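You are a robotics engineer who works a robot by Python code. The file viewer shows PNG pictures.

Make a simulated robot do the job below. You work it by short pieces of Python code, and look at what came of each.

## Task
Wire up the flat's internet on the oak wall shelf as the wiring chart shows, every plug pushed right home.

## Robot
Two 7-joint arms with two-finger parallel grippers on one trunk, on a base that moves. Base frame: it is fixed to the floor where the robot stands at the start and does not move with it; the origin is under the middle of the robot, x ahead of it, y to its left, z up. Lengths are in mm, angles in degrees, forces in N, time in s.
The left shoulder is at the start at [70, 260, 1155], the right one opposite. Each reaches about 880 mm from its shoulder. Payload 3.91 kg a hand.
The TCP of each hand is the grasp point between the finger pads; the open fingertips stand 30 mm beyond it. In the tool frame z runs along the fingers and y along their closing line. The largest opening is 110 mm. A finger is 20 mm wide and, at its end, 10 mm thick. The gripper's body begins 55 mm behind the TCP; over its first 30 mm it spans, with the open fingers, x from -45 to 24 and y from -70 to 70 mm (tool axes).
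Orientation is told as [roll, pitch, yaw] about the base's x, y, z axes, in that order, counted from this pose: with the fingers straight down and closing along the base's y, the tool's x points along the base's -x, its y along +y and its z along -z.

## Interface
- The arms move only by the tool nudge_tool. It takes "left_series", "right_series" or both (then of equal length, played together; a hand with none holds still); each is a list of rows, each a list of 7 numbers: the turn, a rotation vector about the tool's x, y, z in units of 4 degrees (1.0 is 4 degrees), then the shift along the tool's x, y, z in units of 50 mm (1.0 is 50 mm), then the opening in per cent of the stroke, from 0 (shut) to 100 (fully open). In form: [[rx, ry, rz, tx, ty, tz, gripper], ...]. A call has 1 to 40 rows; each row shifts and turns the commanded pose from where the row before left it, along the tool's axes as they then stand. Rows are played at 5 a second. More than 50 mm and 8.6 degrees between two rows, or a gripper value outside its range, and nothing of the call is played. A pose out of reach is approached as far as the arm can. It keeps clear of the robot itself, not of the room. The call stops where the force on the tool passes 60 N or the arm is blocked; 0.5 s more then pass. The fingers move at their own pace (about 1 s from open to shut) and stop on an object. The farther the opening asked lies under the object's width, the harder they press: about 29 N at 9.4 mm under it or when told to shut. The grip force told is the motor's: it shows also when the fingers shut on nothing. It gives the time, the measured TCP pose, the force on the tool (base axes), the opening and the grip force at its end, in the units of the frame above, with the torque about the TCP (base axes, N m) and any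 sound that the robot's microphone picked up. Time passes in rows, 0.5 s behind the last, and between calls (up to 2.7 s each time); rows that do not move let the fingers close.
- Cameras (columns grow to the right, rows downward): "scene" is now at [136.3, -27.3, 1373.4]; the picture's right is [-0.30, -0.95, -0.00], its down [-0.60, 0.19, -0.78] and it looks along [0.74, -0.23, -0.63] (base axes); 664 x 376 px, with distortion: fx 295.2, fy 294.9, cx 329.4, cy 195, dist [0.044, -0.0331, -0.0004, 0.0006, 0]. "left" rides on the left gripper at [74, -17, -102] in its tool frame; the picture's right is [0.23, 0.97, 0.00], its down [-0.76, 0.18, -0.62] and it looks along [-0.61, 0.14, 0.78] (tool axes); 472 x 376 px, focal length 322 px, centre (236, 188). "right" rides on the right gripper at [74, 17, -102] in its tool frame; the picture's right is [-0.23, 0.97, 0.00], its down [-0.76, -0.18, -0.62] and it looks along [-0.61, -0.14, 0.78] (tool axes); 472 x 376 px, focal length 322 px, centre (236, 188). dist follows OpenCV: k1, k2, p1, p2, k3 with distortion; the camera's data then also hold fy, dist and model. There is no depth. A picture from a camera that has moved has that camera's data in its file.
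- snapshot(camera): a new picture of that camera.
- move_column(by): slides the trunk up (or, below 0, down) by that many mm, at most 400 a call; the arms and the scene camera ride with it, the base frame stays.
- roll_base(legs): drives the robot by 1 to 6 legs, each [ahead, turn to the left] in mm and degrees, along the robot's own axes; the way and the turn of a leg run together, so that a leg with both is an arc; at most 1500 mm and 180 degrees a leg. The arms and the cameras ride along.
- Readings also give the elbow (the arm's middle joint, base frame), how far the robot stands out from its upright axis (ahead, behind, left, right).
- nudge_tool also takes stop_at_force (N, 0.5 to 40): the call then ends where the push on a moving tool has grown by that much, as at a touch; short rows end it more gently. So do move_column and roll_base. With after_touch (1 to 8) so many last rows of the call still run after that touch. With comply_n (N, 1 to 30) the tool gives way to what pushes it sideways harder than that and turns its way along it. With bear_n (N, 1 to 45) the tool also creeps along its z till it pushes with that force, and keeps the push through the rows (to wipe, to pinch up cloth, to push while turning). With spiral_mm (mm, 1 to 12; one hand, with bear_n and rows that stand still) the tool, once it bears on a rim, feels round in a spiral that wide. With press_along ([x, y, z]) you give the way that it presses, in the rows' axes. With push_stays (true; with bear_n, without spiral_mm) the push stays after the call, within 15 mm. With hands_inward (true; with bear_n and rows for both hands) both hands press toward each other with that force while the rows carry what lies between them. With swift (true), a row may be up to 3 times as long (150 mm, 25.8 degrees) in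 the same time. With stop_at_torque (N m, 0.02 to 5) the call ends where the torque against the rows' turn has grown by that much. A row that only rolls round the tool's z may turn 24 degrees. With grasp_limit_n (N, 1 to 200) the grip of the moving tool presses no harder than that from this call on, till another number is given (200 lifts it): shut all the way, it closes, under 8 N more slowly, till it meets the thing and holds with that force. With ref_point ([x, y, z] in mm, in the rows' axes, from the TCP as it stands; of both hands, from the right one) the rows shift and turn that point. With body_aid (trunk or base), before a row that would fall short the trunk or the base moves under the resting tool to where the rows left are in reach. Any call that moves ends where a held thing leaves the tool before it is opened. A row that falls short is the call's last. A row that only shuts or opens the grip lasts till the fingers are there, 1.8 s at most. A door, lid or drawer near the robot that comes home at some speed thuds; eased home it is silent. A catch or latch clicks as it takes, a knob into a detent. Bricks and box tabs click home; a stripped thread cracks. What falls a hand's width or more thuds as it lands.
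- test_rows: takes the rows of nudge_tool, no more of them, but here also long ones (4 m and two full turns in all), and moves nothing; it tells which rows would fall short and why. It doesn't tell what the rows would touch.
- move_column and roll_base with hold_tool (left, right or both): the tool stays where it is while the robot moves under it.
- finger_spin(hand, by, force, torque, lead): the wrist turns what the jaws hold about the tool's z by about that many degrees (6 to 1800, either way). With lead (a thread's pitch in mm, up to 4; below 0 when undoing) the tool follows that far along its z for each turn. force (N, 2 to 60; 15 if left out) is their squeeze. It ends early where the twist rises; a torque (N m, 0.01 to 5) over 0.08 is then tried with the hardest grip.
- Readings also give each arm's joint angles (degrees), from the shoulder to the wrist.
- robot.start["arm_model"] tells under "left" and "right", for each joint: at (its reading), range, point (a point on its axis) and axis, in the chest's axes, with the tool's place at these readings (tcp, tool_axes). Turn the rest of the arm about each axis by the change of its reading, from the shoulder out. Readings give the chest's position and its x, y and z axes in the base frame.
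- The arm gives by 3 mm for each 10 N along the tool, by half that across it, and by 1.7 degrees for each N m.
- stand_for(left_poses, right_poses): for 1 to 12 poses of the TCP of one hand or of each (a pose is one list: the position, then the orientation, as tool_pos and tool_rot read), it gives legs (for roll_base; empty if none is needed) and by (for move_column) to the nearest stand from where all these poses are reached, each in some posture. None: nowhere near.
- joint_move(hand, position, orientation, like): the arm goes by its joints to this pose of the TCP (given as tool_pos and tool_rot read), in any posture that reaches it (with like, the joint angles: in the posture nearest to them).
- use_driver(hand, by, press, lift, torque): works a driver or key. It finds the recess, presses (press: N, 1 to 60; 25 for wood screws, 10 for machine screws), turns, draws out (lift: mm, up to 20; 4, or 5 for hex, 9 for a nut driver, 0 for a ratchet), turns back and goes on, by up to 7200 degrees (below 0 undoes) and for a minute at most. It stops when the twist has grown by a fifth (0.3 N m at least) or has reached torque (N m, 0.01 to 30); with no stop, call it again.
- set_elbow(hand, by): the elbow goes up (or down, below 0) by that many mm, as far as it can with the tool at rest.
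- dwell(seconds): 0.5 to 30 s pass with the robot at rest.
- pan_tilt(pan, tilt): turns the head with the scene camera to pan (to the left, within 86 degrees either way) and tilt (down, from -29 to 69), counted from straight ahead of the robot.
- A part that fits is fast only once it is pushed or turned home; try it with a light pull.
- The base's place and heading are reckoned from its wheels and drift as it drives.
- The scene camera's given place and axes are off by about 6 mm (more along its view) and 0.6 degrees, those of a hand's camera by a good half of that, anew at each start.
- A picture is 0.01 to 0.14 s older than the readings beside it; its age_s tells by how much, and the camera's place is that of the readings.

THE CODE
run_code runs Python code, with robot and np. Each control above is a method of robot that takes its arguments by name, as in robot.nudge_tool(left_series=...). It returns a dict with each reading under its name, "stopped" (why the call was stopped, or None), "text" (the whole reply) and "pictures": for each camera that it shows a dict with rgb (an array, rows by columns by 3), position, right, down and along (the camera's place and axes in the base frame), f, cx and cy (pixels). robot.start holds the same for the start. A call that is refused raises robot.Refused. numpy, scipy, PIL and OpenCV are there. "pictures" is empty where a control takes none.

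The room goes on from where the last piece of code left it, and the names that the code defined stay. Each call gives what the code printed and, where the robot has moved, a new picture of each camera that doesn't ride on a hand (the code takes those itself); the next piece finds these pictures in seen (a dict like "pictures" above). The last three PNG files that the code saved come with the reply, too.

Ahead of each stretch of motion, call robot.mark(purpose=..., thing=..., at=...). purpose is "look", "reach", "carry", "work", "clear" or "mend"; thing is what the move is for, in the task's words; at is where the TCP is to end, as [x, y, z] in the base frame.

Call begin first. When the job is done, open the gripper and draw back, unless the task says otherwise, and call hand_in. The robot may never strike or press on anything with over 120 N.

Request:
begin()

```text
The code runs in /workdir/runs/start0.
time_s: 0.0
left_tool_pos: [314.1, 42.1, 1107.0]
left_tool_rot: [0.0, 0.0, 0.2]
left_wrist_force: [-0.1, -0.3, -0.1]
left_ft_torque: [-0.02, 0.0, -0.02]
left_gripper_width: 109.7
left_gripper_force: 0.1
left_joint angles: [122.7, 7.4, -75.1, 128.5, -82.1, 36.5, -141.8]
left_elbow: [385.1, 275.3, 1364.5]
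right_tool_pos: [485.4, -369.4, 1187.5]
right_tool_rot: [0.0, 0.1, 0.0]
right_wrist_force: [0.4, 0.1, 1.2]
right_ft_torque: [0.01, 0.01, -0.05]
right_gripper_width: 110.0
right_gripper_force: 0.0
right_joint angles: [-28.5, 146.7, 41.2, 94.8, -81.5, 46.8, 132.9]
right_elbow: [247.1, -451.3, 1429.5]
trunk travel left (down, up): [-665.0, 275.0]
robot x, y, heading: [0.7, 1.5, -0.2]
stands out: [539.0, 284.0, 357.0, 535.0]
chest position: [0.5, -0.5, 1155.0]
chest axes: [[1.0, 0.0, -0.0002], [0.0, 1.0, 0.0001], [0.0002, -0.0001, 1.0]]
head pan, tilt: [-17.5, 39.0]
at 0 s; pictures: scene
```

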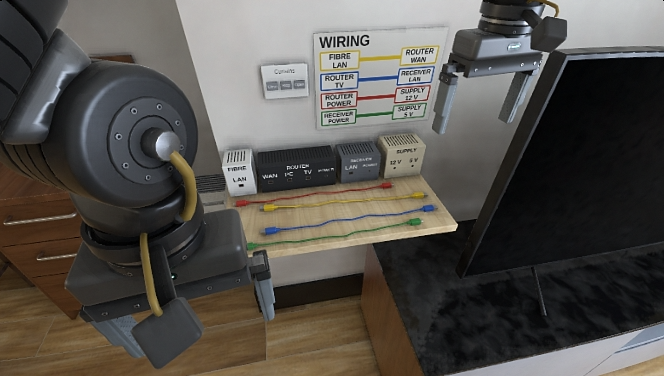

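```python
import numpy as np, cv2
from PIL import Image
print(robot.start.keys())
print(robot.start['arm_model'])
P={}
for c in ['scene','left','right']:
    r=robot.snapshot(camera=c)
    p=r['pictures'][c]; P[c]=p
    print(c,{k:v for k,v in p.items() if k!='rgb'})
im=Image.fromarray(P['scene']['rgb'])
im.crop((200,120,480,270)).resize((1400,750),Image.LANCZOS).save('a.png')
Image.fromarray(P['left']['rgb']).resize((944,752),Image.LANCZOS).save('b.png')
Image.fromarray(P['right']['rgb']).resize((944,752),Image.LANCZOS).save('c.png')
```

```text
dict_keys(['stopped', 'text', 'time_s', 'left_tool_pos', 'left_tool_rot', 'left_wrist_force', 'left_ft_torque', 'left_gripper_width', 'left_gripper_force', 'left_joint angles', 'left_elbow', 'right_tool_pos', 'right_tool_rot', 'right_wrist_force', 'right_ft_torque', 'right_gripper_width', 'right_gripper_force', 'right_joint angles', 'right_elbow', 'trunk travel left (down, up)', 'robot x, y, heading', 'stands out', 'chest position', 'chest axes', 'head pan, tilt', 'pictures', 'arm_model'])
{'left': {'at': [122.68, 7.38, -75.07, 128.48, -82.06, 36.55, -141.81], 'range': [[-66.0, 170.0], [-23.0, 147.0], [-147.0, 147.0], [2.0, 144.0], [-84.0, 84.0], [-115.0, 115.0], [-172.0, 172.0]], 'point': [[69.8, 187.9, 0.1], [69.8, 260.3, 0.0], [164.6, 274.9, 60.9], [384.6, 279.2, 211.5], [277.3, 71.2, 204.3], [313.7, 42.7, 142.0], [313.7, 42.7, 87.0]], 'axis': [[0.0, -1.0, 0.0001], [-0.5401, 0.0001, 0.8416], [-0.8346, -0.1285, -0.5356], [0.5497, -0.2555, -0.7953], [-0.6318, 0.4956, -0.596], [0.6172, 0.7868, 0.0], [-0.0005, 0.0003, 1.0]], 'slides': [False, False, False, False, False, False, False], 'tcp': [313.8, 42.6, -48.0], 'tool_axes': [[-1.0, -0.0014, -0.0005], [-0.0014, 1.0, -0.0003], [0.0005, -0.0003, -1.0]]}, 'right': {'at': [-28.49,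 146.68, 41.24, 94.77, -81.47, 46.76, 132.94], 'range': [[-66.0, 170.0], [-23.0, 147.0], [-147.0, 147.0], [2.0, 144.0], [-84.0, 84.0], [-115.0, 115.0], [-172.0, 172.0]], 'point': [[69.8, -187.6, 0.1], [69.8, -260.0, 0.1], [115.1, -322.3, 83.5], [246.4, -450.8, 276.8], [446.0, -328.3, 275.9], [484.5, -369.7, 222.8], [484.5, -369.7, 167.8]], 'axis': [[0.0, -1.0, 0.0001], [-0.879, 0.0001, 0.4768], [0.3984, -0.5493, 0.7345], [-0.3824, 0.6285, 0.6774], [0.4664, -0.5015, 0.7286], [0.7321, 0.6812, 0.0002], [0.0003, 0.0, -1.0]], 'slides': [False, False, False, False, False, False, False], 'tcp': [484.6, -369.7, 32.8], 'tool_axes': [[-1.0, 0.0001, -0.0003], [0.0001, 1.0, 0.0], [0.0003, 0.0, -1.0]]}}
scene {'position': array([ 136.3,  -27.3, 1373.4]), 'right': array([-3.004e-01, -9.538e-01, -1.000e-04]), 'down': array([-0.6001,  0.1891, -0.7772]), 'along': array([ 0.7413, -0.2334, -0.6292]), 'f': 295.2, 'cx': 329.4, 'cy': 195.0, 'fy': 294.9, 'dist': array([ 0.044 , -0.0331, -0.0004,  0.0006,  0.    ]), 'model': 'radial', 'age_s': 0.029}
left {'position': array([ 240.6,   23.8, 1209. ]), 'right': array([-0.2282,  0.9736,  0.0012]), 'down': array([0.7617, 0.1777, 0.6231]), 'along': array([ 0.6065,  0.1431, -0.7821]), 'f': 322.0, 'cx': 236.0, 'cy': 188.0, 'age_s': 0.024}
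right {'position': array([ 411. , -353.2, 1291. ]), 'right': array([2.275e-01, 9.738e-01, 3.000e-04]), 'down': array([ 0.7615, -0.1781,  0.6232]), 'along': array([ 0.6069, -0.1415, -0.782 ]), 'f': 322.0, 'cx': 236.0, 'cy': 188.0, 'age_s': 0.047}
at 0 s; pictures: a.png, b.png, c.png
```

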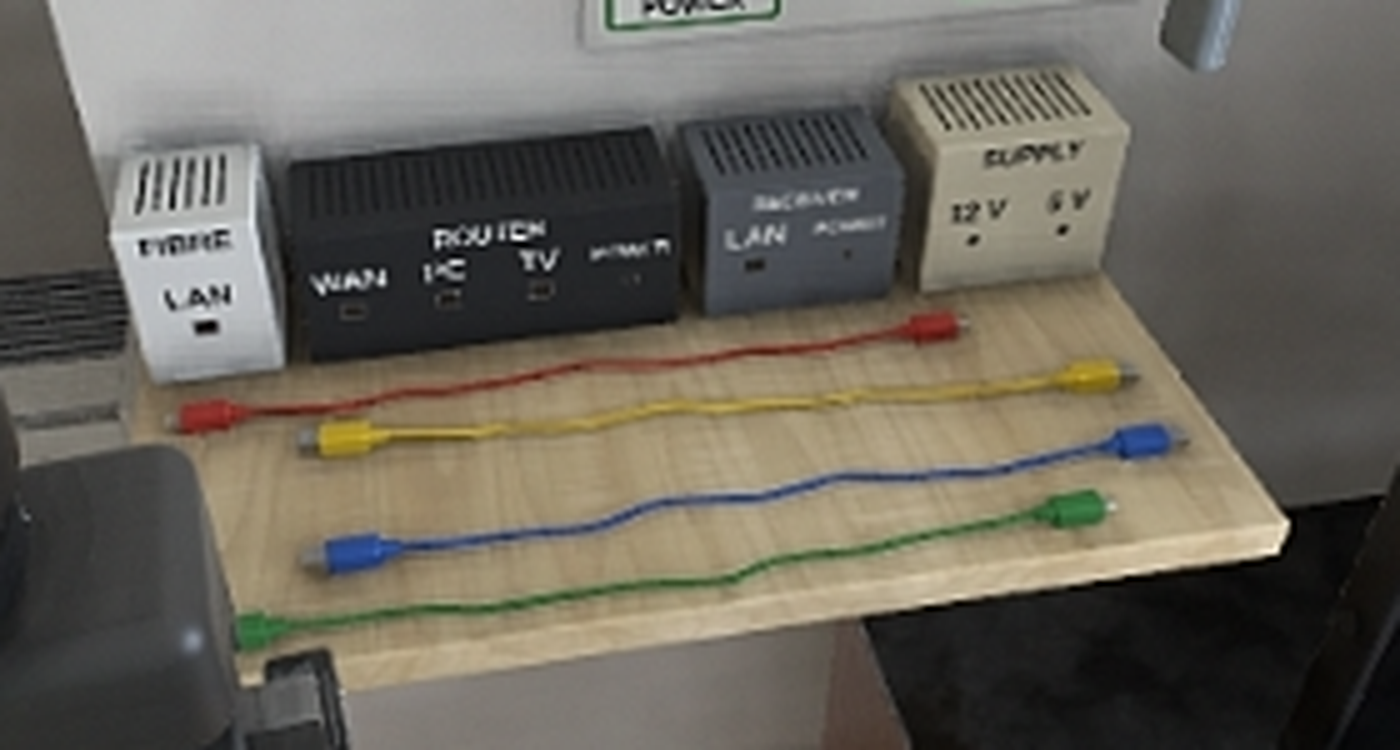

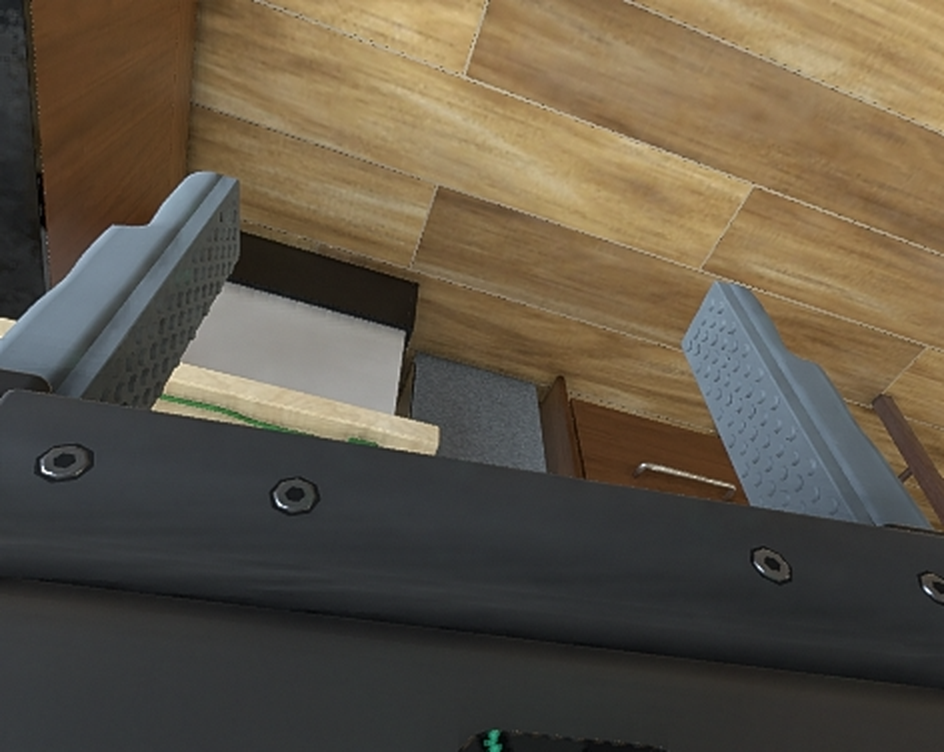

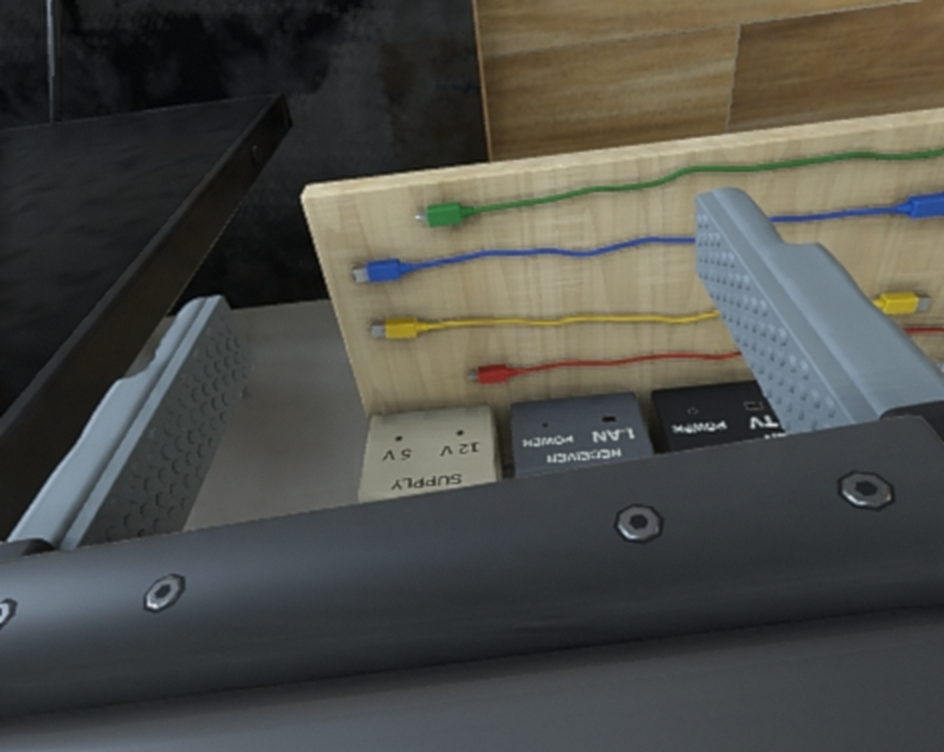

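```python
from scipy.spatial.transform import Rotation as Rot
def ray(p,u,v):
    if 'dist' in p:
        K=np.array([[p['f'],0,p['cx']],[0,p['fy'],p['cy']],[0,0,1.]])
        x,y=cv2.undistortPoints(np.array([[[u,v]]],float),K,np.array(p['dist']))[0,0]
    else:
        x,y=(u-p['cx'])/p['f'],(v-p['cy'])/p['f']
    d=x*np.array(p['right'])+y*np.array(p['down'])+np.array(p['along'])
    return np.array(p['position'],float),d/np.linalg.norm(d)
def proj(p,X):
    X=np.atleast_2d(X)-np.array(p['position'])
    c=np.stack([X@p['right'],X@p['down'],X@p['along']],1)
    if 'dist' in p:
        K=np.array([[p['f'],0,p['cx']],[0,p['fy'],p['cy']],[0,0,1.]])
        return cv2.projectPoints(c,np.zeros(3),np.zeros(3),K,np.array(p['dist']))[0][:,0]
    return np.stack([p['cx']+p['f']*c[:,0]/c[:,2],p['cy']+p['f']*c[:,1]/c[:,2]],1)
def tri(rs):
    A=np.zeros((3,3));b=np.zeros(3)
    for o,d in rs:
        M=np.eye(3)-np.outer(d,d);A+=M;b+=M@o
    X=np.linalg.solve(A,b)
    return X,[round(float(np.linalg.norm(np.cross(X-o,d))),1) for o,d in rs]
def onz(p,u,v,z):
    o,d=ray(p,u,v);return o+d*(z-o[2])/d[2]
def crop(p,box,s,name,grid=True,step=10):
    im=Image.fromarray(p['rgb']).crop(box);im=im.resize((im.width*s,im.height*s),Image.BICUBIC)
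    a=np.array(im)
    if grid:
        for u in range((box[0]+step-1)//step*step,box[2],step):
            x=int((u-box[0]+.5)*s);cv2.line(a,(x,0),(x,8),(255,0,255),1);cv2.putText(a,str(u),(x-10,20),0,.35,(255,0,255),1)
        for v in range((box[1]+step-1)//step*step,box[3],step):
            y=int((v-box[1]+.5)*s);cv2.line(a,(0,y),(8,y),(255,0,255),1);cv2.putText(a,str(v),(10,y+4),0,.35,(255,0,255),1)
    Image.fromarray(a).save(name)
np.set_printoptions(precision=1,suppress=True)
S=lambda x,y:(200+x/5-.5,120+y/5-.5)
R=lambda x,y:(x/2-.5,y/2-.5)
pairs={'shelfFR':((1288,522),(303,189)),'greenR':((1075,508),(445,214)),'blueR':((1143,441),(383,271)),'yelR':((1095,377),(401,328)),'redR':((932,327),(492,374)),'yelL':((344,437),(898,303)),
'12V':((973,240),(460,433)),'5V':((1063,230),(399,438)),'rLAN':((755,265),(609,419)),'rPOW':((848,254),(546,425)),'POW':((632,279),(692,411)),'TV':((541,290),(753,405)),'supBL':((920,290),(491,406)),'supBR':((1102,268),(371,416))}
for k,(a,b) in pairs.items():
    print(k,*tri([ray(P['scene'],*S(*a)),ray(P['right'],*R(*b))]))
crop(P['scene'],(300,20,460,140),7,'a.png',False)
```

```text
shelfFR [ 572.7 -522.6  815.9] [2.3, 2.3]
greenR [ 618.8 -422.8  812. ] [2.0, 2.0]
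blueR [ 655.1 -486.4  813.5] [1.5, 1.5]
yelR [ 711.6 -488.1  816.5] [1.1, 1.1]
redR [ 785.7 -419.7  813.9] [3.6, 3.6]
yelL [796.3 -53.6 807.6] [5.2, 5.2]
12V [ 819.6 -459.2  849.9] [2.9, 2.9]
5V [ 809.  -516.   853.3] [2.5, 2.5]
rLAN [ 839.  -319.9  845.9] [3.9, 3.9]
rPOW [ 830.2 -378.5  848.3] [3.5, 3.5]
POW [ 849.5 -243.1  843.7] [4.5, 4.5]
TV [ 857.  -187.1  841.8] [4.8, 4.8]
supBL [ 824.  -429.3  814.4] [3.1, 3.1]
supBR [ 799.9 -544.5  824.5] [2.1, 2.1]
at 0 s; pictures: a.png
```

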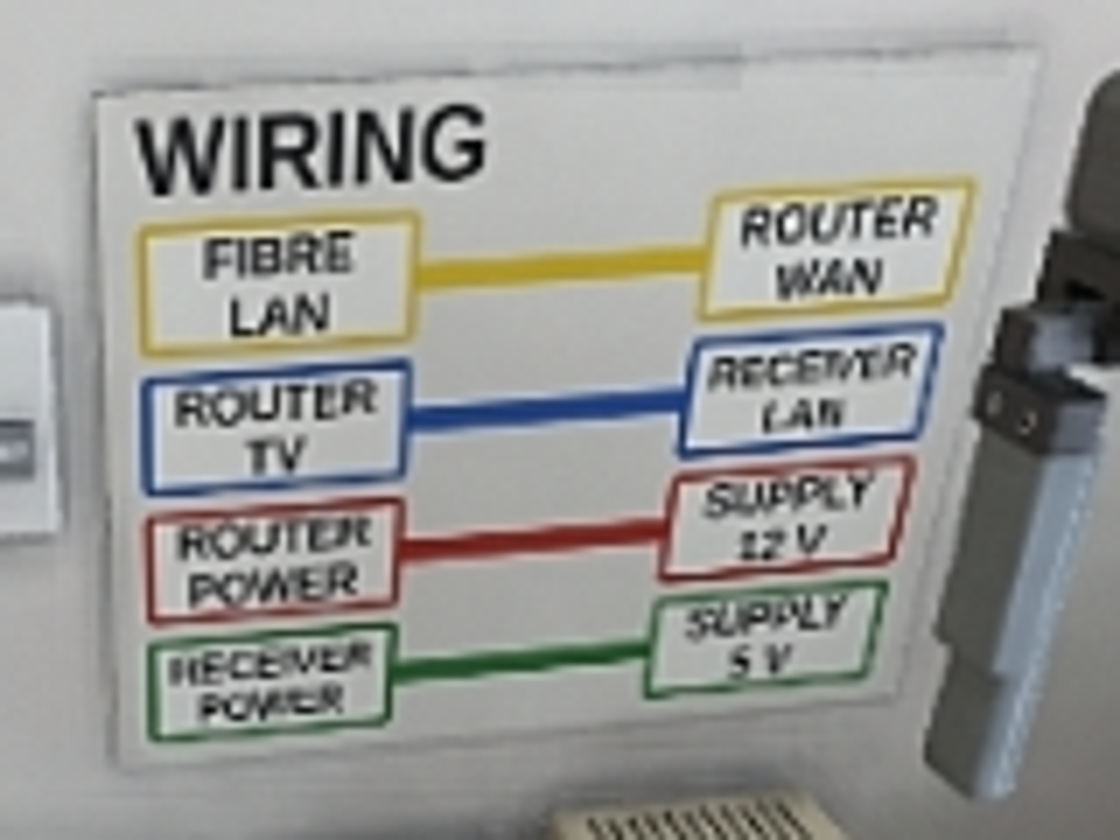

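```python
def topview(p,z,x0,x1,y0,y1,s=2,name=None,T=None):
    xs=np.arange(x1,x0,-1/s);ys=np.arange(y1,y0,-1/s)
    X,Y=np.meshgrid(xs,ys,indexing='ij')
    pts=np.stack([X.ravel(),Y.ravel(),np.full(X.size,z)],1)
    if T is not None: pts=T(pts)
    uv=proj(p,pts).reshape(X.shape+(2,)).astype(np.float32)
    a=cv2.remap(p['rgb'],uv[...,0],uv[...,1],cv2.INTER_CUBIC)
    st=50 if s<4 else 10
    for x in range(int(np.ceil(x0/st)*st),int(x1),st):
        r=int((x1-x)*s);cv2.line(a,(0,r),(10,r),(255,0,255),1);cv2.putText(a,str(x),(12,r+4),0,.4,(255,0,255),1)
    for y in range(int(np.ceil(y0/st)*st),int(y1),st):
        c=int((y1-y)*s);cv2.line(a,(c,0),(c,10),(255,0,255),1);cv2.putText(a,str(y),(c-14,22),0,.4,(255,0,255),1)
    if name: Image.fromarray(a).save(name)
    return a
topview(P['scene'],812,520,950,-620,150,1.6,'a.png')
crop(P['scene'],(330,0,664,376),3,'b.png',step=20)
crop(P['right'],(0,0,472,300),3,'c.png',step=20)
```

```text
at 0 s; pictures: a.png, b.png, c.png
```

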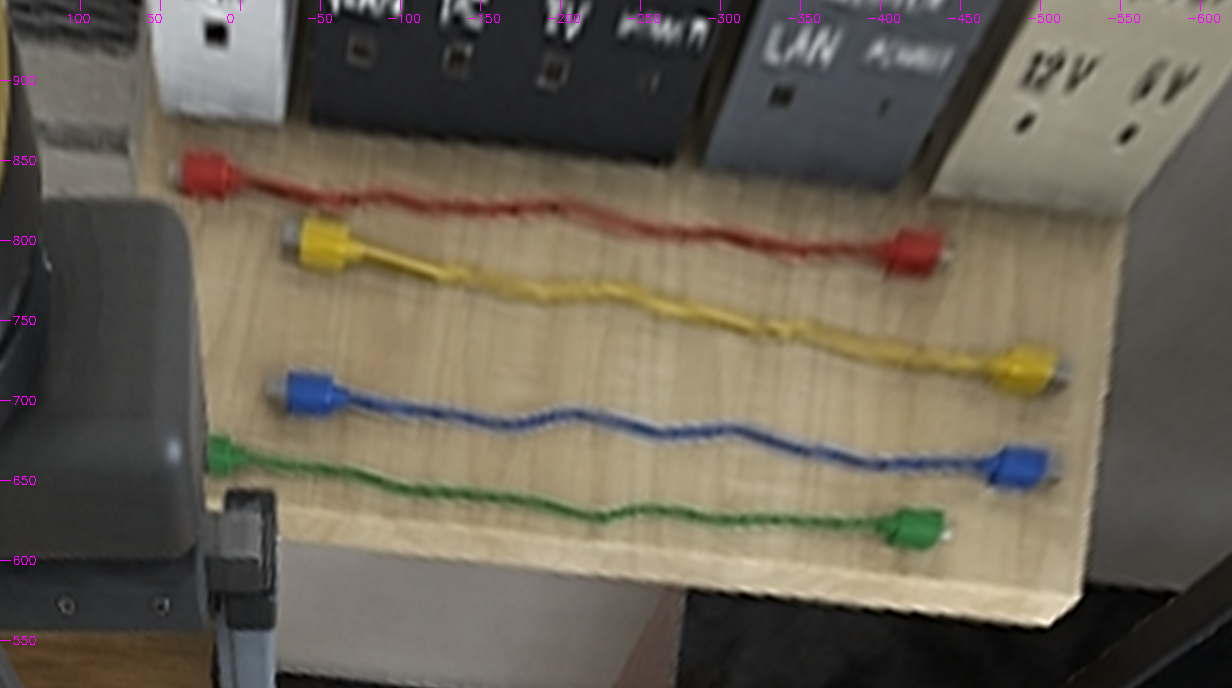

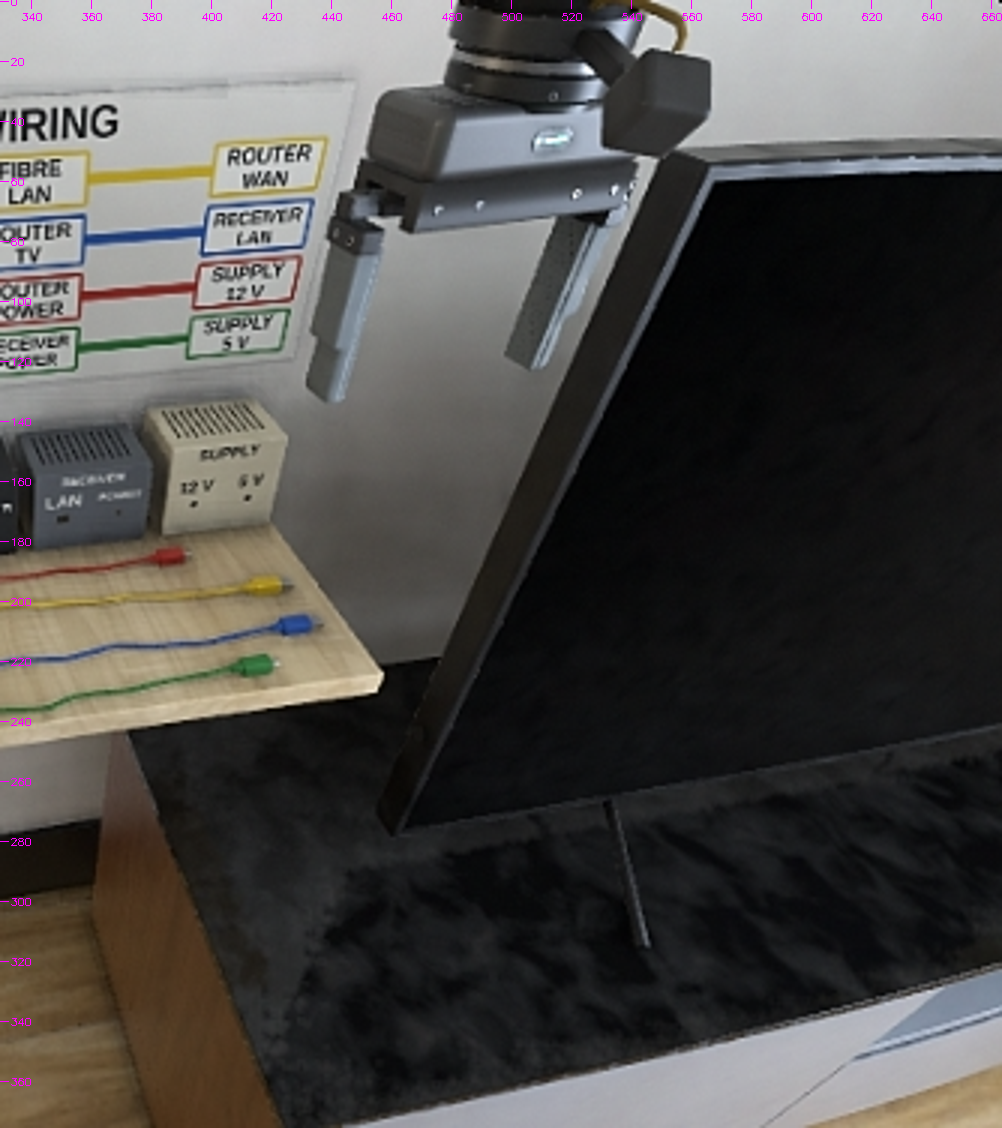

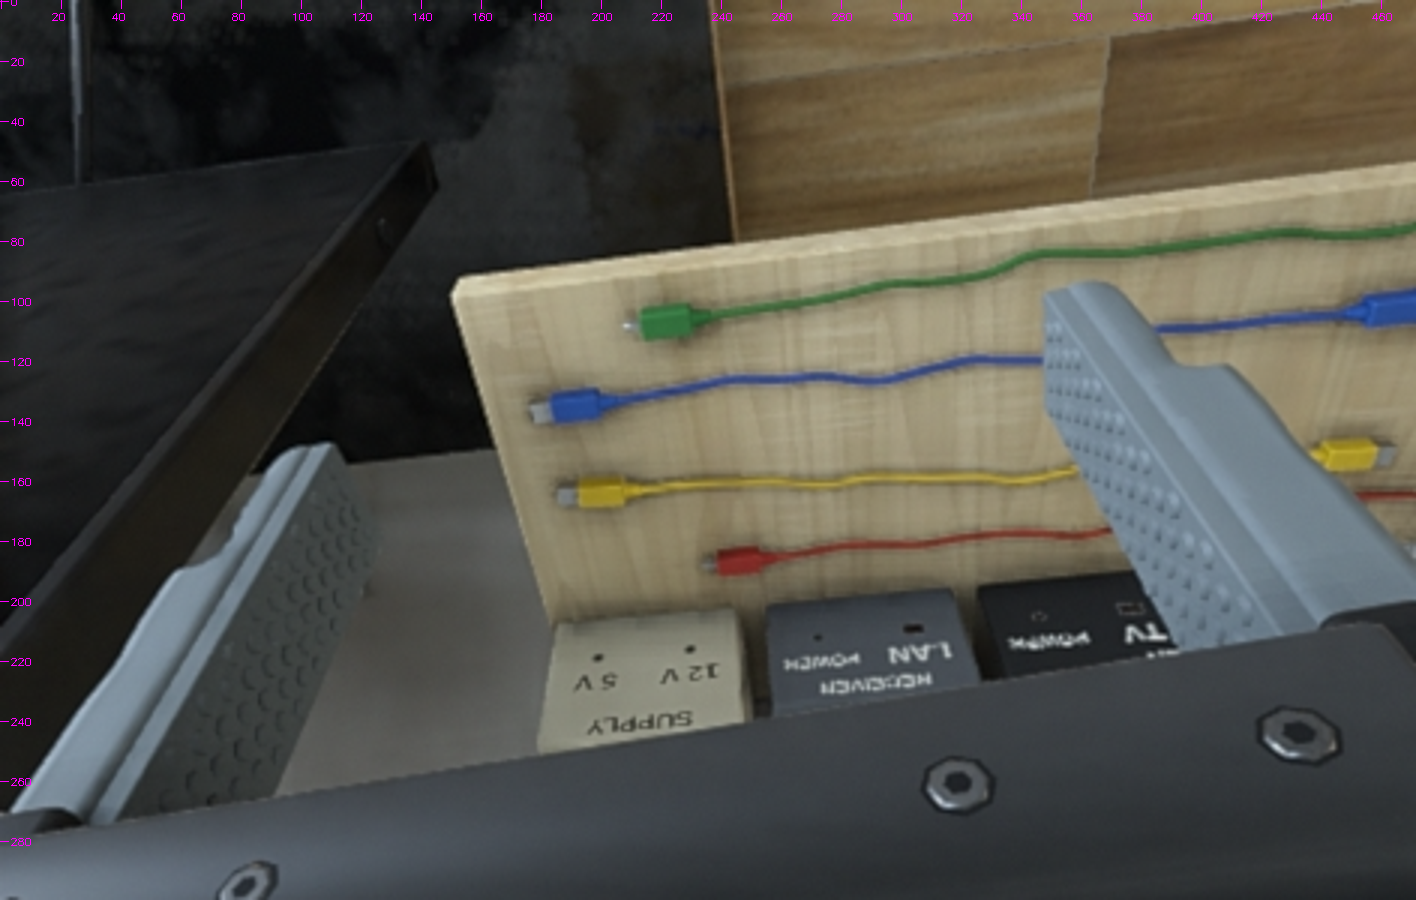

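```python
sc,rc,lc=P['scene'],P['right'],P['left']
X,e=tri([ray(sc,461.5,277),ray(rc,141,47)]);print('TV bl front',X,e)
X2,e=tri([ray(sc,455,270),ray(rc,146,60)]);print('TV bl back',X2,e)
for uv in [(566,54),(552,49)]:
    o,d=ray(sc,*uv); t=((X[:2]-o[:2])@d[:2])/(d[:2]@d[:2]);print('TV top',o+t*d)
print('stand floor back',onz(sc,360,296,0),onz(sc,380,374,0))
B=onz(sc,360,296,0)
o,d=ray(sc,373,243); t=((B[:2]-o[:2])@d[:2])/(d[:2]@d[:2]);print('stand top back',o+t*d)
for z in [450,500,550]:
    print(z,onz(sc,373,243,z),onz(sc,422,375,z),onz(sc,445,374,z),onz(sc,660,322,z),onz(rc,237,0,z),onz(rc,244,78,z))
print('wall base',onz(sc,275,309,0),onz(sc,358,296,0))
print('left cam floor',onz(lc,120,115,0),onz(lc,208,141,0),onz(lc,92,98,0),onz(lc,98,0,0))
print('shelf FL',onz(lc,219,226,808))
# box tops
for nm,uv in [('supFR',S(1130,128)),('supFL',S(935,145)),('recFL',S(705,178)),('rouFR',S(680,198)),('fibFL',S(112,232))]:
    o,d=ray(sc,*uv); n=np.array([np.cos(np.radians(-7)),np.sin(np.radians(-7)),0]); t=(np.array([839,-320,0])-o)@n/(d@n);print(nm,o+t*d)
print(onz(sc,*S(1075,66),905))
```

```text
TV bl front [ 547.1 -586.1  592.3] [0.8, 0.8]
TV bl back [ 575.5 -586.   590. ] [1.0, 1.0]
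TV top [ 545.8 -587.  1236.3]
TV top [ 564.2 -572.7 1241.2]
stand floor back [ 913.2 -437.8    0. ] [ 550.5 -379.9    0. ]
stand top back [ 898.4 -463.6  413.1]
450 [ 869.1 -446.8  450. ] [ 377.5 -376.   450. ] [ 360.6 -439.2  450. ] [  273.4 -1197.2   450. ] [ 530.6 -378.5  450. ] [ 708.9 -400.9  450. ]
500 [ 829.4 -424.1  500. ] [ 364.4 -357.1  500. ] [ 348.5 -416.9  500. ] [  265.9 -1133.9   500. ] [ 523.5 -377.   500. ] [ 691.2 -398.1  500. ]
550 [ 789.8 -401.4  550. ] [ 351.4 -338.2  550. ] [ 336.3 -394.6  550. ] [  258.5 -1070.5   550. ] [ 516.4 -375.5  550. ] [ 673.5 -395.3  550. ]
wall base [973.8  -6.6   0. ] [ 916.3 -427.9    0. ]
left cam floor [ 915.9 -300.7   -0. ] [953.9  68.8   0. ] [ 866.9 -408.3    0. ] [ 514.4 -374.7    0. ]
shelf FL [641.5  87.6 808. ]
supFR [ 811.1 -547.1  921.9]
supFL [ 826.2 -423.9  923.6]
recFL [ 843.4 -284.3  916.5]
rouFR [ 845.2 -269.5  904.4]
fibFL [884.4  49.8 918.4]
[ 921.6 -576.6  905. ]
at 0 s; pictures: none, as the robot has not moved
```

```python
R0=np.diag([-1.,1,-1])
def rotm(rpy): return Rot.from_euler('xyz',rpy,degrees=True).as_matrix()@R0
def rpy(Rm): return Rot.from_matrix(Rm@R0.T).as_euler('xyz',degrees=True)
st=robot.start
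Rr=rotm(st['right_tool_rot']);pr=np.array(st['right_tool_pos'])
a=np.array(Image.fromarray(sc['rgb']).crop((420,0,580,150)).resize((1280,1200),Image.BICUBIC))
def dr(pts,col):
    uv=proj(sc,pr+np.array(pts)@Rr.T);uv=((uv+.5-[420,0])*8).astype(int);cv2.polylines(a,[uv],True,col,1)
dr([[24,-70,-55],[24,70,-55],[-45,70,-55],[-45,-70,-55]],(255,0,0))
dr([[24,-70,-85],[24,70,-85],[-45,70,-85],[-45,-70,-85]],(0,255,0))
for s in (1,-1): dr([[10,55*s,30],[10,65*s,30],[-10,65*s,30],[-10,55*s,30]],(255,255,0))
Image.fromarray(a).save('a.png')
crop(sc,(0,150,320,376),4,'b.png',False)
for u,v in [(463,208),(440,208),(0,278)]:
    o,d=ray(rc,u,v);o=Rr.T@(o-pr);d=Rr.T@d;print(o+d*(-55-o[2])/d[2])
print(Rr.T@(rc['position']-pr))
```

```text
[ 21.4  51.  -55. ]
[ 22.4  46.5 -55. ]
[ 22.5 -55.9 -55. ]
[  74.6   16.2 -103.4]
at 0 s; pictures: a.png, b.png
```

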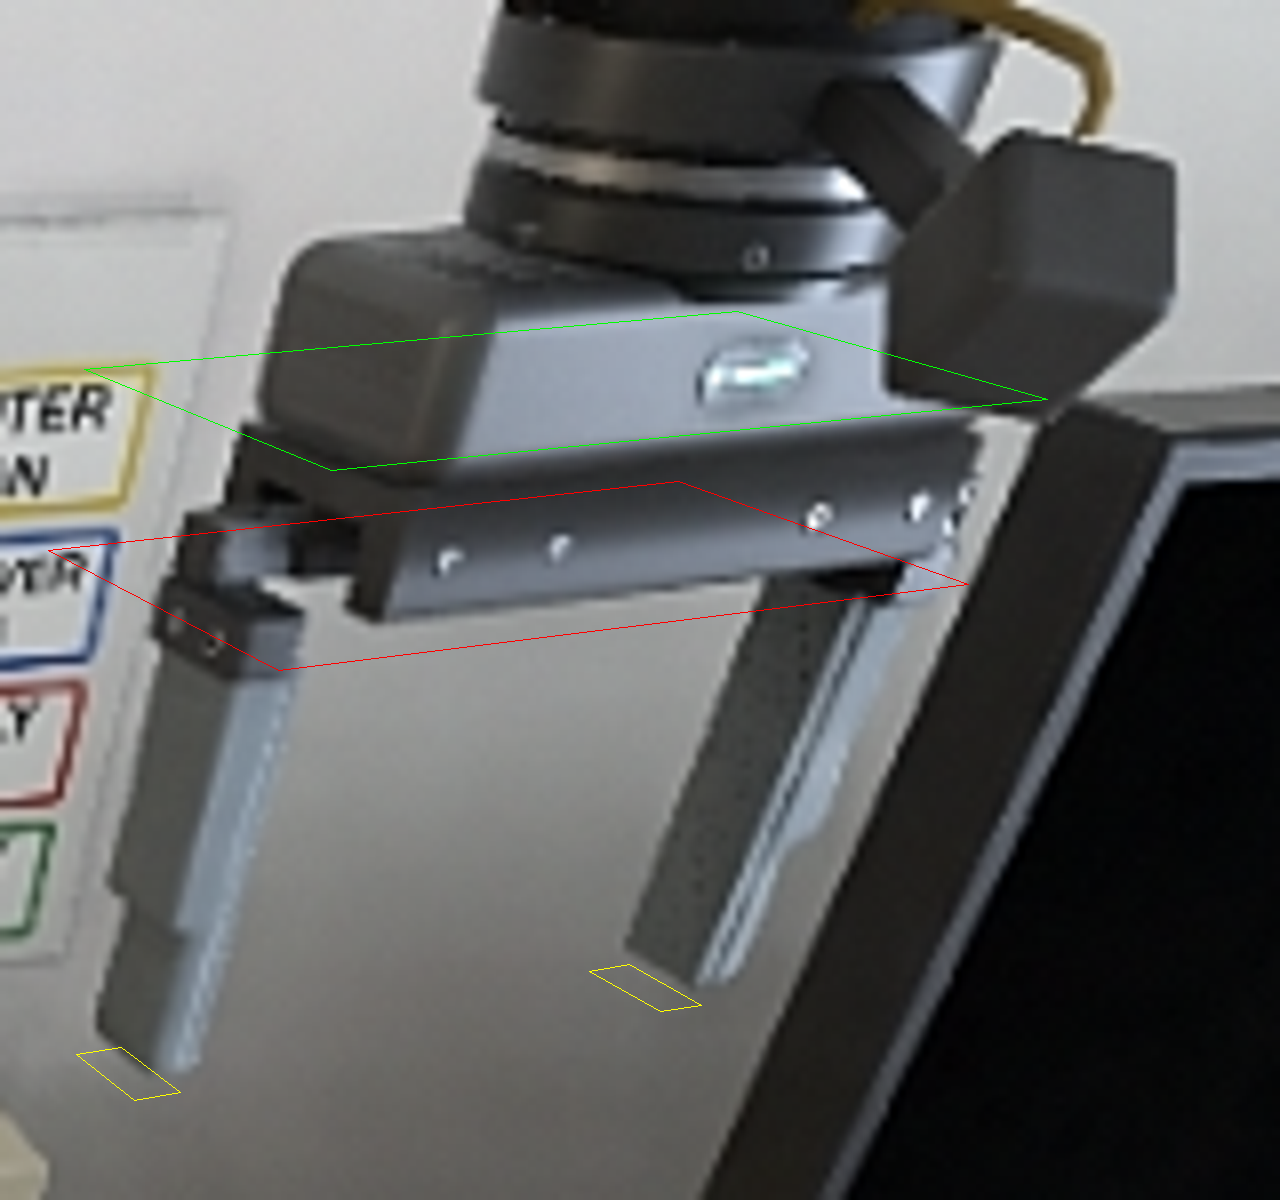

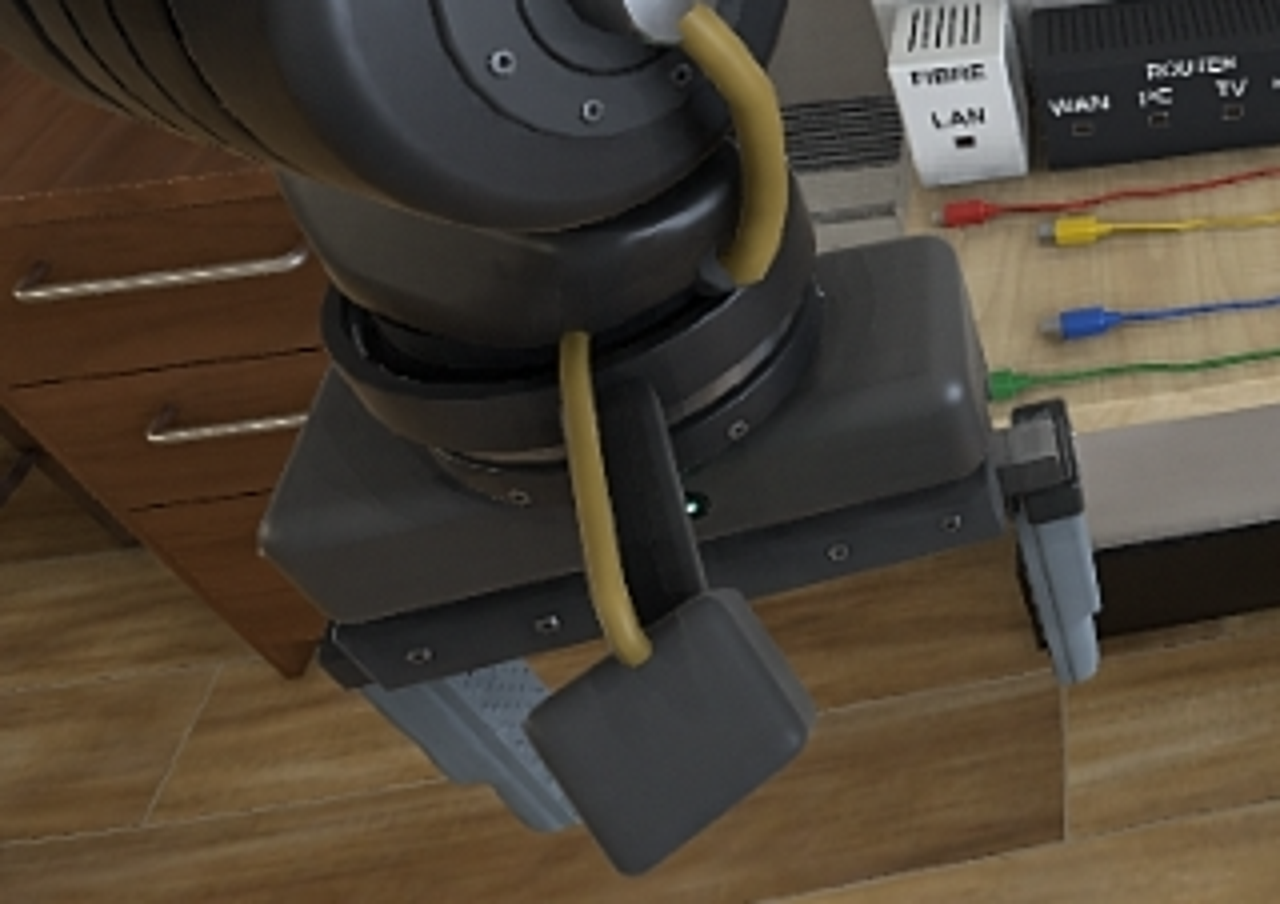

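```python
from scipy.optimize import least_squares
AM=st['arm_model']
def fk(h,q,full=False):
    m=AM[h];Rm=np.eye(3);t=np.zeros(3);pts=[];axs=[]
    for i in range(7):
        ax=np.array(m['axis'][i]);ax=ax/np.linalg.norm(ax);p=np.array(m['point'][i])
        pts.append(Rm@p+t);axs.append(Rm@ax)
        Ri=Rot.from_rotvec(ax*np.radians(q[i]-m['at'][i])).as_matrix()
        t=Rm@(p-Ri@p)+t;Rm=Rm@Ri
    tcp=Rm@np.array(m['tcp'])+t;TA=Rm@np.array(m['tool_axes']).T
    if full: return tcp,TA,np.array(pts),np.array(axs)
    return tcp,TA
def ik(h,p,Rt,q0,wc=0.0,it=60):
    rg=np.array(AM[h]['range']);mid=rg.mean(1);hw=(rg[:,1]-rg[:,0])/2
    q=np.array(q0,float)
    for k in range(it):
        tcp,TA,pts,axs=fk(h,q,True)
        e=np.r_[(p-tcp)/200,Rot.from_matrix(Rt@TA.T).as_rotvec()]
        J=np.vstack([np.cross(axs,tcp-pts).T/200,axs.T])
        Jp=J.T@np.linalg.inv(J@J.T+1e-3*np.eye(6))
        dq=Jp@e
        if wc and k<it-8:
            s=(q-mid)/hw;g=-wc*s**5/hw*60
            _,_,Vt=np.linalg.svd(J);nv=Vt[-1];dq+=nv*(nv@g)
        dq*=min(1,0.3/np.abs(dq).max()) if np.abs(dq).max()>0 else 1
        q=np.clip(q+np.degrees(dq),rg[:,0],rg[:,1])
        if not wc and np.linalg.norm(e)<1e-4: break
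    tcp,TA=fk(h,q)
    return q,np.linalg.norm(p-tcp)+200*np.linalg.norm(Rot.from_matrix(Rt@TA.T).as_rotvec()),np.minimum(q-rg[:,0],rg[:,1]-q).min()
for h in ('left','right'):
    tcp,TA,pts,axs=fk(h,AM[h]['at'],True);print(h,np.linalg.norm(pts[3]-pts[1]),np.linalg.norm(pts[5]-pts[3]),np.linalg.norm(tcp-pts[5]))
    print(fk(h,np.zeros(7),True))
# shelf frame: a = depth toward the wall, b = to the left
TH=-6.7;O=np.array([607,-218,0.])
def Rz(a): return Rot.from_euler('z',a,degrees=True).as_matrix()
def toS(X): return (np.array(X,float)-O)@Rz(TH)
def frS(X): return np.array(X,float)@Rz(TH).T+O
for k,v in dict(robot=[0,0,0],redL=[840,22,815],redR=[791,-421,815],yL=[797,-53,815],yR=[718,-490,815],bL=[704,-44,815],bR=[658,-487,815],gL=[665,20,815],gR=[620,-424,815],v12=[820,-459,850],v5=[812,-516,850],rl=[839,-320,846],rp=[830,-378,848],pw=[849,-243,844],tv=[857,-187,842],TV=[547,-586,592],TVb=[575,-586,592],stand=[375,-365,480],stand2=[900,-430,480]).items(): print(k,toS(v))
```

```text
left 379.7216085502641 256.49426894182255 190.00005263157166
(array([  70. ,  260.2, -878. ]), array([[-1.,  0.,  0.],
       [ 0.,  1., -0.],
       [-0., -0., -1.]]), array([[  69.8,  187.9,    0.1],
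       [  69.7,  260.3,    0.1],
       [  69.8,  260.3, -113.5],
       [ 100.9,  260.2, -378.3],
       [  69.9,  260.3, -610.4],
       [  69.9,  260.2, -688. ],
       [  69.9,  260.2, -743. ]]), array([[ 0., -1.,  0.],
       [ 1.,  0.,  0.],
       [-0.,  0.,  1.],
       [-0., -1.,  0.],
       [ 1., -0.,  0.],
       [-0., -1., -0.],
       [-0.,  0.,  1.]]))
right 379.67761324576406 257.26410554136777 190.00002631578766
(array([  70.1, -260.1, -878. ]), array([[-1., -0.,  0.],
       [-0.,  1., -0.],
       [-0., -0., -1.]]), array([[  69.8, -187.6,    0.1],
       [  69.8, -260. ,    0.1],
       [  69.9, -260.1, -113.4],
       [ 100.9, -260.1, -378.3],
       [  69.9, -260.1, -610.4],
       [  69.9, -260.1, -688. ],
       [  70. , -260.1, -743. ]]), array([[ 0., -1.,  0.],
       [-1.,  0., -0.],
       [ 0., -0., -1.],
       [ 0., -1.,  0.],
       [-1., -0., -0.],
       [ 0., -1.,  0.],
       [ 0., -0., -1.]]))
robot [-628.3  145.7    0. ]
redL [203.4 265.5 815. ]
redR [ 206.4 -180.1  815. ]
yL [169.5 186.  815. ]
yR [ 142.  -257.2  815. ]
bL [ 76.  184.1 815. ]
bR [  82.  -261.2  815. ]
gL [ 29.8 243.1 815. ]
gR [  36.9 -203.1  815. ]
v12 [ 239.7 -214.5  850. ]
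v5 [ 238.4 -272.   850. ]
rl [242.3 -74.2 846. ]
rp [ 240.1 -132.9  848. ]
pw [243.3   3.4 844. ]
tv [244.7  60.  842. ]
TV [ -16.7 -372.5  592. ]
TVb [  11.2 -369.2  592. ]
stand [-213.3 -173.1  480. ]
stand2 [ 315.7 -176.4  480. ]
at 0 s; pictures: none, as the robot has not moved
```

```python
def Rx(a): return Rot.from_euler('x',a,degrees=True).as_matrix()
def Ry(a): return Rot.from_euler('y',a,degrees=True).as_matrix()
def oriS(yaw,lean=15,roll=0): return Rz(yaw)@Rx(roll)@Ry(-lean)@R0
def key(a,b,z,yaw,lean=15,roll=0):
    Rm=oriS(yaw,lean,roll);return np.array([a,b,z])-30*Rm[:,2],Rm
KP={'left':dict(red=key(203,265,810,90,15,-15),y=key(170,186,810,90),b=key(76,184,810,90),g=key(30,243,810,90),fib=key(226,265,840,0),tv=key(226,60,840,0),pw=key(226,3,840,0),rp=key(226,-133,840,0)),
'right':dict(red=key(206,-180,810,-90,15,15),y=key(142,-257,810,-90),b=key(82,-261,810,-90),g=key(37,-203,810,-90),v12=key(226,-215,840,0),wan=key(226,175,840,0),rl=key(226,-74,840,0),v5=key(226,-272,840,0))}
print(KP['left']['red'][1][:,2],KP['right']['red'][1][:,2])
import time
def evalstand(a,b,hd,cz,verbose=False):
    out=[]
    for h in KP:
        for k,(p,Rm) in KP[h].items():
            pc=Rz(hd).T@(p-np.array([a,b,cz]));Rc=Rz(hd).T@Rm
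            best=None
            for q0 in ([40,40,-40 if h=='left' else 40,70,0,0,0],[20,90,-60 if h=='left' else 60,80,-40,20,0],AM[h]['at']):
                q,e,mg=ik(h,pc,Rc,q0,0.3,40)
                s=mg if e<1 else -e
                if best is None or s>best[0]: best=(s,q)
            out.append(best[0])
            if verbose:
                el=fk(h,best[1],True)[2][3];print(h,k,round(best[0]),best[1],Rz(hd)@el+[a,b,cz])
    return np.array(out)
t=time.time()
for s in [(-400,145,0,1155),(-300,145,0,1155),(-300,145,0,1300),(-300,145,-15,1300),(-250,145,-10,1400),(-330,145,-15,1400)]:
    print(s,evalstand(*s).round())
print(time.time()-t)
```

```text
[ 0.2  0.3 -0.9] [ 0.2 -0.3 -0.9]
(-400, 145, 0, 1155) [  15.    7.   11.   18.   12.    4.  -90. -353.    0.  -11.  -22.  -45.
  -10. -421.  -14.   -4.]
(-300, 145, 0, 1155) [  16.   12.   10.   15.   -7.    4.   -3. -280.  -64.  -22.   -8.  -11.
    4.  -42.  -72.    8.]
(-300, 145, 0, 1300) [  14.   11.   10.   14.   13.    8.    0. -323.   15.    3.    3. -191.
   11. -488.   12.   11.]
(-300, 145, -15, 1300) [  14.   16.   16.   15.    9.   11.   14.  -36.  -29. -148. -214. -396.
   17. -605.   13.   18.]
(-250, 145, -10, 1400) [  14.   14.   13.   13.   27.   16.   14. -184.   34.   21.   20.  -65.
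   23. -646.   22.   28.]
(-330, 145, -15, 1400) [  17.   16.   15.   15.   29.   23.   18. -102.   32.   29.   23.  -24.
   20. -721.    4.   25.]
12.493034839630127
at 0 s; pictures: none, as the robot has not moved
```

```python
def skew(a): return np.array([[0,-a[2],a[1]],[a[2],0,-a[0]],[-a[1],a[0],0]])
MD={}
for h in AM:
    m=AM[h];ax=np.array(m['axis']);ax/=np.linalg.norm(ax,axis=1)[:,None]
    MD[h]=dict(ax=ax,pt=np.array(m['point']),K=[skew(a) for a in ax],at=np.array(m['at']),rg=np.array(m['range']),tcp=np.array(m['tcp']),TA=np.array(m['tool_axes']).T)
def fkb(h,Q):
    m=MD[h];N=len(Q);Rm=np.tile(np.eye(3),(N,1,1));t=np.zeros((N,3));pts=[];axs=[]
    for i in range(7):
        p=m['pt'][i];pts.append(Rm@p+t);axs.append(Rm@m['ax'][i])
        th=np.radians(Q[:,i]-m['at'][i])[:,None,None];K=m['K'][i]
        Ri=np.eye(3)+np.sin(th)*K+(1-np.cos(th))*(K@K)
        t=np.einsum('nij,nj->ni',Rm,p-Ri@p)+t;Rm=Rm@Ri
    return Rm@m['tcp']+t,Rm@m['TA'],np.stack(pts,1),np.stack(axs,1)
def ikb(h,p,Rt,Q=None,N=120,it=40,seed=0):
    rg=MD[h]['rg']
    if Q is None: Q=rg[:,0]+(rg[:,1]-rg[:,0])*(.1+.8*np.random.RandomState(seed).rand(N,7))
    Q=np.array(Q,float)
    for k in range(it):
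        tcp,TA,pts,axs=fkb(h,Q)
        e=np.c_[(p-tcp)/200,Rot.from_matrix(Rt@TA.transpose(0,2,1)).as_rotvec()]
        J=np.concatenate([np.cross(axs,tcp[:,None]-pts)/200,axs],2).transpose(0,2,1)
        def sol(J): return np.einsum('nji,nj->ni',J,np.linalg.solve(J@J.transpose(0,2,1)+2e-3*np.eye(6),e[...,None])[...,0])
        dq=sol(J);blk=((Q<=rg[:,0])&(dq<0))|((Q>=rg[:,1])&(dq>0))
        dq=sol(J*(~blk)[:,None,:])
        dq*=np.minimum(1,.5/(np.abs(dq).max(1)+1e-9))[:,None]
        Q=np.clip(Q+np.degrees(dq),rg[:,0],rg[:,1])
    err=np.linalg.norm(e,axis=1)*200
    return Q,err,np.minimum(Q-rg[:,0],rg[:,1]-Q).min(1),pts
def evalstand(a,b,hd,cz,verbose=False):
    out=[]
    for h in KP:
        for k,(p,Rm) in KP[h].items():
            pc=Rz(hd).T@(p-np.array([a,b,cz]));Rc=Rz(hd).T@Rm
            Q,err,mg,pts=ikb(h,pc,Rc)
            s=np.where(err<1,mg,-err);i=s.argmax();out.append(s[i])
            if verbose: print(h,k,round(s[i]),Q[i].round(),(Rz(hd)@pts[i,3]+[a,b,cz]).round())
    return np.array(out)
t=time.time()
for cz in (1155,1300,1420):
  for a in (-400,-320,-240):
    for hd in (0,-15):
        s=(a,145,hd,cz);print(s,evalstand(*s).round().astype(int))
print(time.time()-t)
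```

```text
(-400, 145, 0, 1155) [ 12   6  10  18  11   4 -21 -97  16  14  12  13  20  11  18  21]
(-400, 145, -15, 1155) [ 15  13  18  17   3   6   5 -38  20  12  16  12  26 -54  23  26]
(-320, 145, 0, 1155) [ 16  10  12  13   0   3  -1 -93  16  14  12   6  23   5   6  23]
(-320, 145, -15, 1155) [ 11  18  20   7   5  13  10 -16  16  17  14  15  22  -3  17  25]
(-240, 145, 0, 1155) [ 16  11   6   5  10   7   0 -81  12   9   3 -25  16  11  -5  15]
(-240, 145, -15, 1155) [11 19 11 -9  6 16 13 -8 14 12 14  5 22 -3  3 25]
(-400, 145, 0, 1300) [  19   11   10   15   22    5  -41 -104   26   22   20   17   34   13
   28   33]
(-400, 145, -15, 1300) [ 15  14   9  11  15  18  16 -49  27  20  19  18  30 -34  23  31]
(-320, 145, 0, 1300) [ 14  10   9  15  14   9   1 -88  23  20  19  13  25  13  18  33]
(-320, 145, -15, 1300) [ 9 10 14 10 10 13 15 -7 22 21 18 17 29  0 25 31]
(-240, 145, 0, 1300) [ 10   9   8   7  10  12   5 -67  15  19  15  10  26  11  10  30]
(-240, 145, -15, 1300) [12 11 14  8  9 12 10 -1 21 18 18 13 31  6 18 32]
(-400, 145, 0, 1420) [  22   -5   14   17   30  -19  -86 -141   38   35   31   25   42    6
   38   43]
(-400, 145, -15, 1420) [ 33  23  16  17  38  22  10 -82  20  26  34  28  22 -79  15  -2]
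(-320, 145, 0, 1420) [  26   14   16   14   32    8  -23 -101   39   28   26   24   43   17
   37   46]
(-320, 145, -15, 1420) [ 27  17  18  18  35  26  18 -55  32  34  29  23  39 -20  30  41]
(-240, 145, 0, 1420) [ 27  17  12  13  32  14   5 -86  36  28  27  24  45  21  32  48]
(-240, 145, -15, 1420) [ 22  18  16  14  31  25  19 -29  38  27  24  21  40   8  34  42]
48.59856033325195
at 0 s; pictures: none, as the robot has not moved
```

```python
robot.mark(purpose="look",thing="floor beside the TV stand and the oak wall shelf",at=st['right_tool_pos'])
r=robot.pan_tilt(pan=-20,tilt=64)
print(r['text'])
s2=robot.snapshot(camera='scene')['pictures']['scene']
crop(s2,(0,0,664,376),2,'a.png',step=40)
```

```text
time_s: 1.3
left_tool_pos: [314.2, 42.1, 1107.0]
left_tool_rot: [0.0, 0.0, 0.2]
left_wrist_force: [0.2, -0.2, 0.5]
left_ft_torque: [-0.01, 0.01, -0.03]
left_gripper_width: 109.7
left_gripper_force: 0.0
left_joint angles: [122.7, 7.4, -75.1, 128.5, -82.1, 36.6, -141.8]
left_elbow: [385.1, 275.3, 1364.5]
right_tool_pos: [485.4, -369.4, 1187.5]
right_tool_rot: [0.0, 0.1, 0.0]
right_wrist_force: [0.1, 0.1, 0.6]
right_ft_torque: [0.01, -0.03, 0.01]
right_gripper_width: 110.0
right_gripper_force: 0.1
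right_joint angles: [-28.5, 146.7, 41.2, 94.8, -81.5, 46.8, 132.9]
right_elbow: [247.1, -451.3, 1429.5]
trunk travel left (down, up): [-665.0, 275.0]
robot x, y, heading: [0.7, 1.5, -0.2]
stands out: [539.0, 284.0, 357.0, 535.0]
chest position: [0.5, -0.5, 1155.0]
chest axes: [[1.0, 0.0, -0.0002], [0.0, 1.0, 0.0001], [0.0002, -0.0001, 1.0]]
head pan, tilt: [-20.0, 64.0]
at 1 s; pictures: scene, a.png
```

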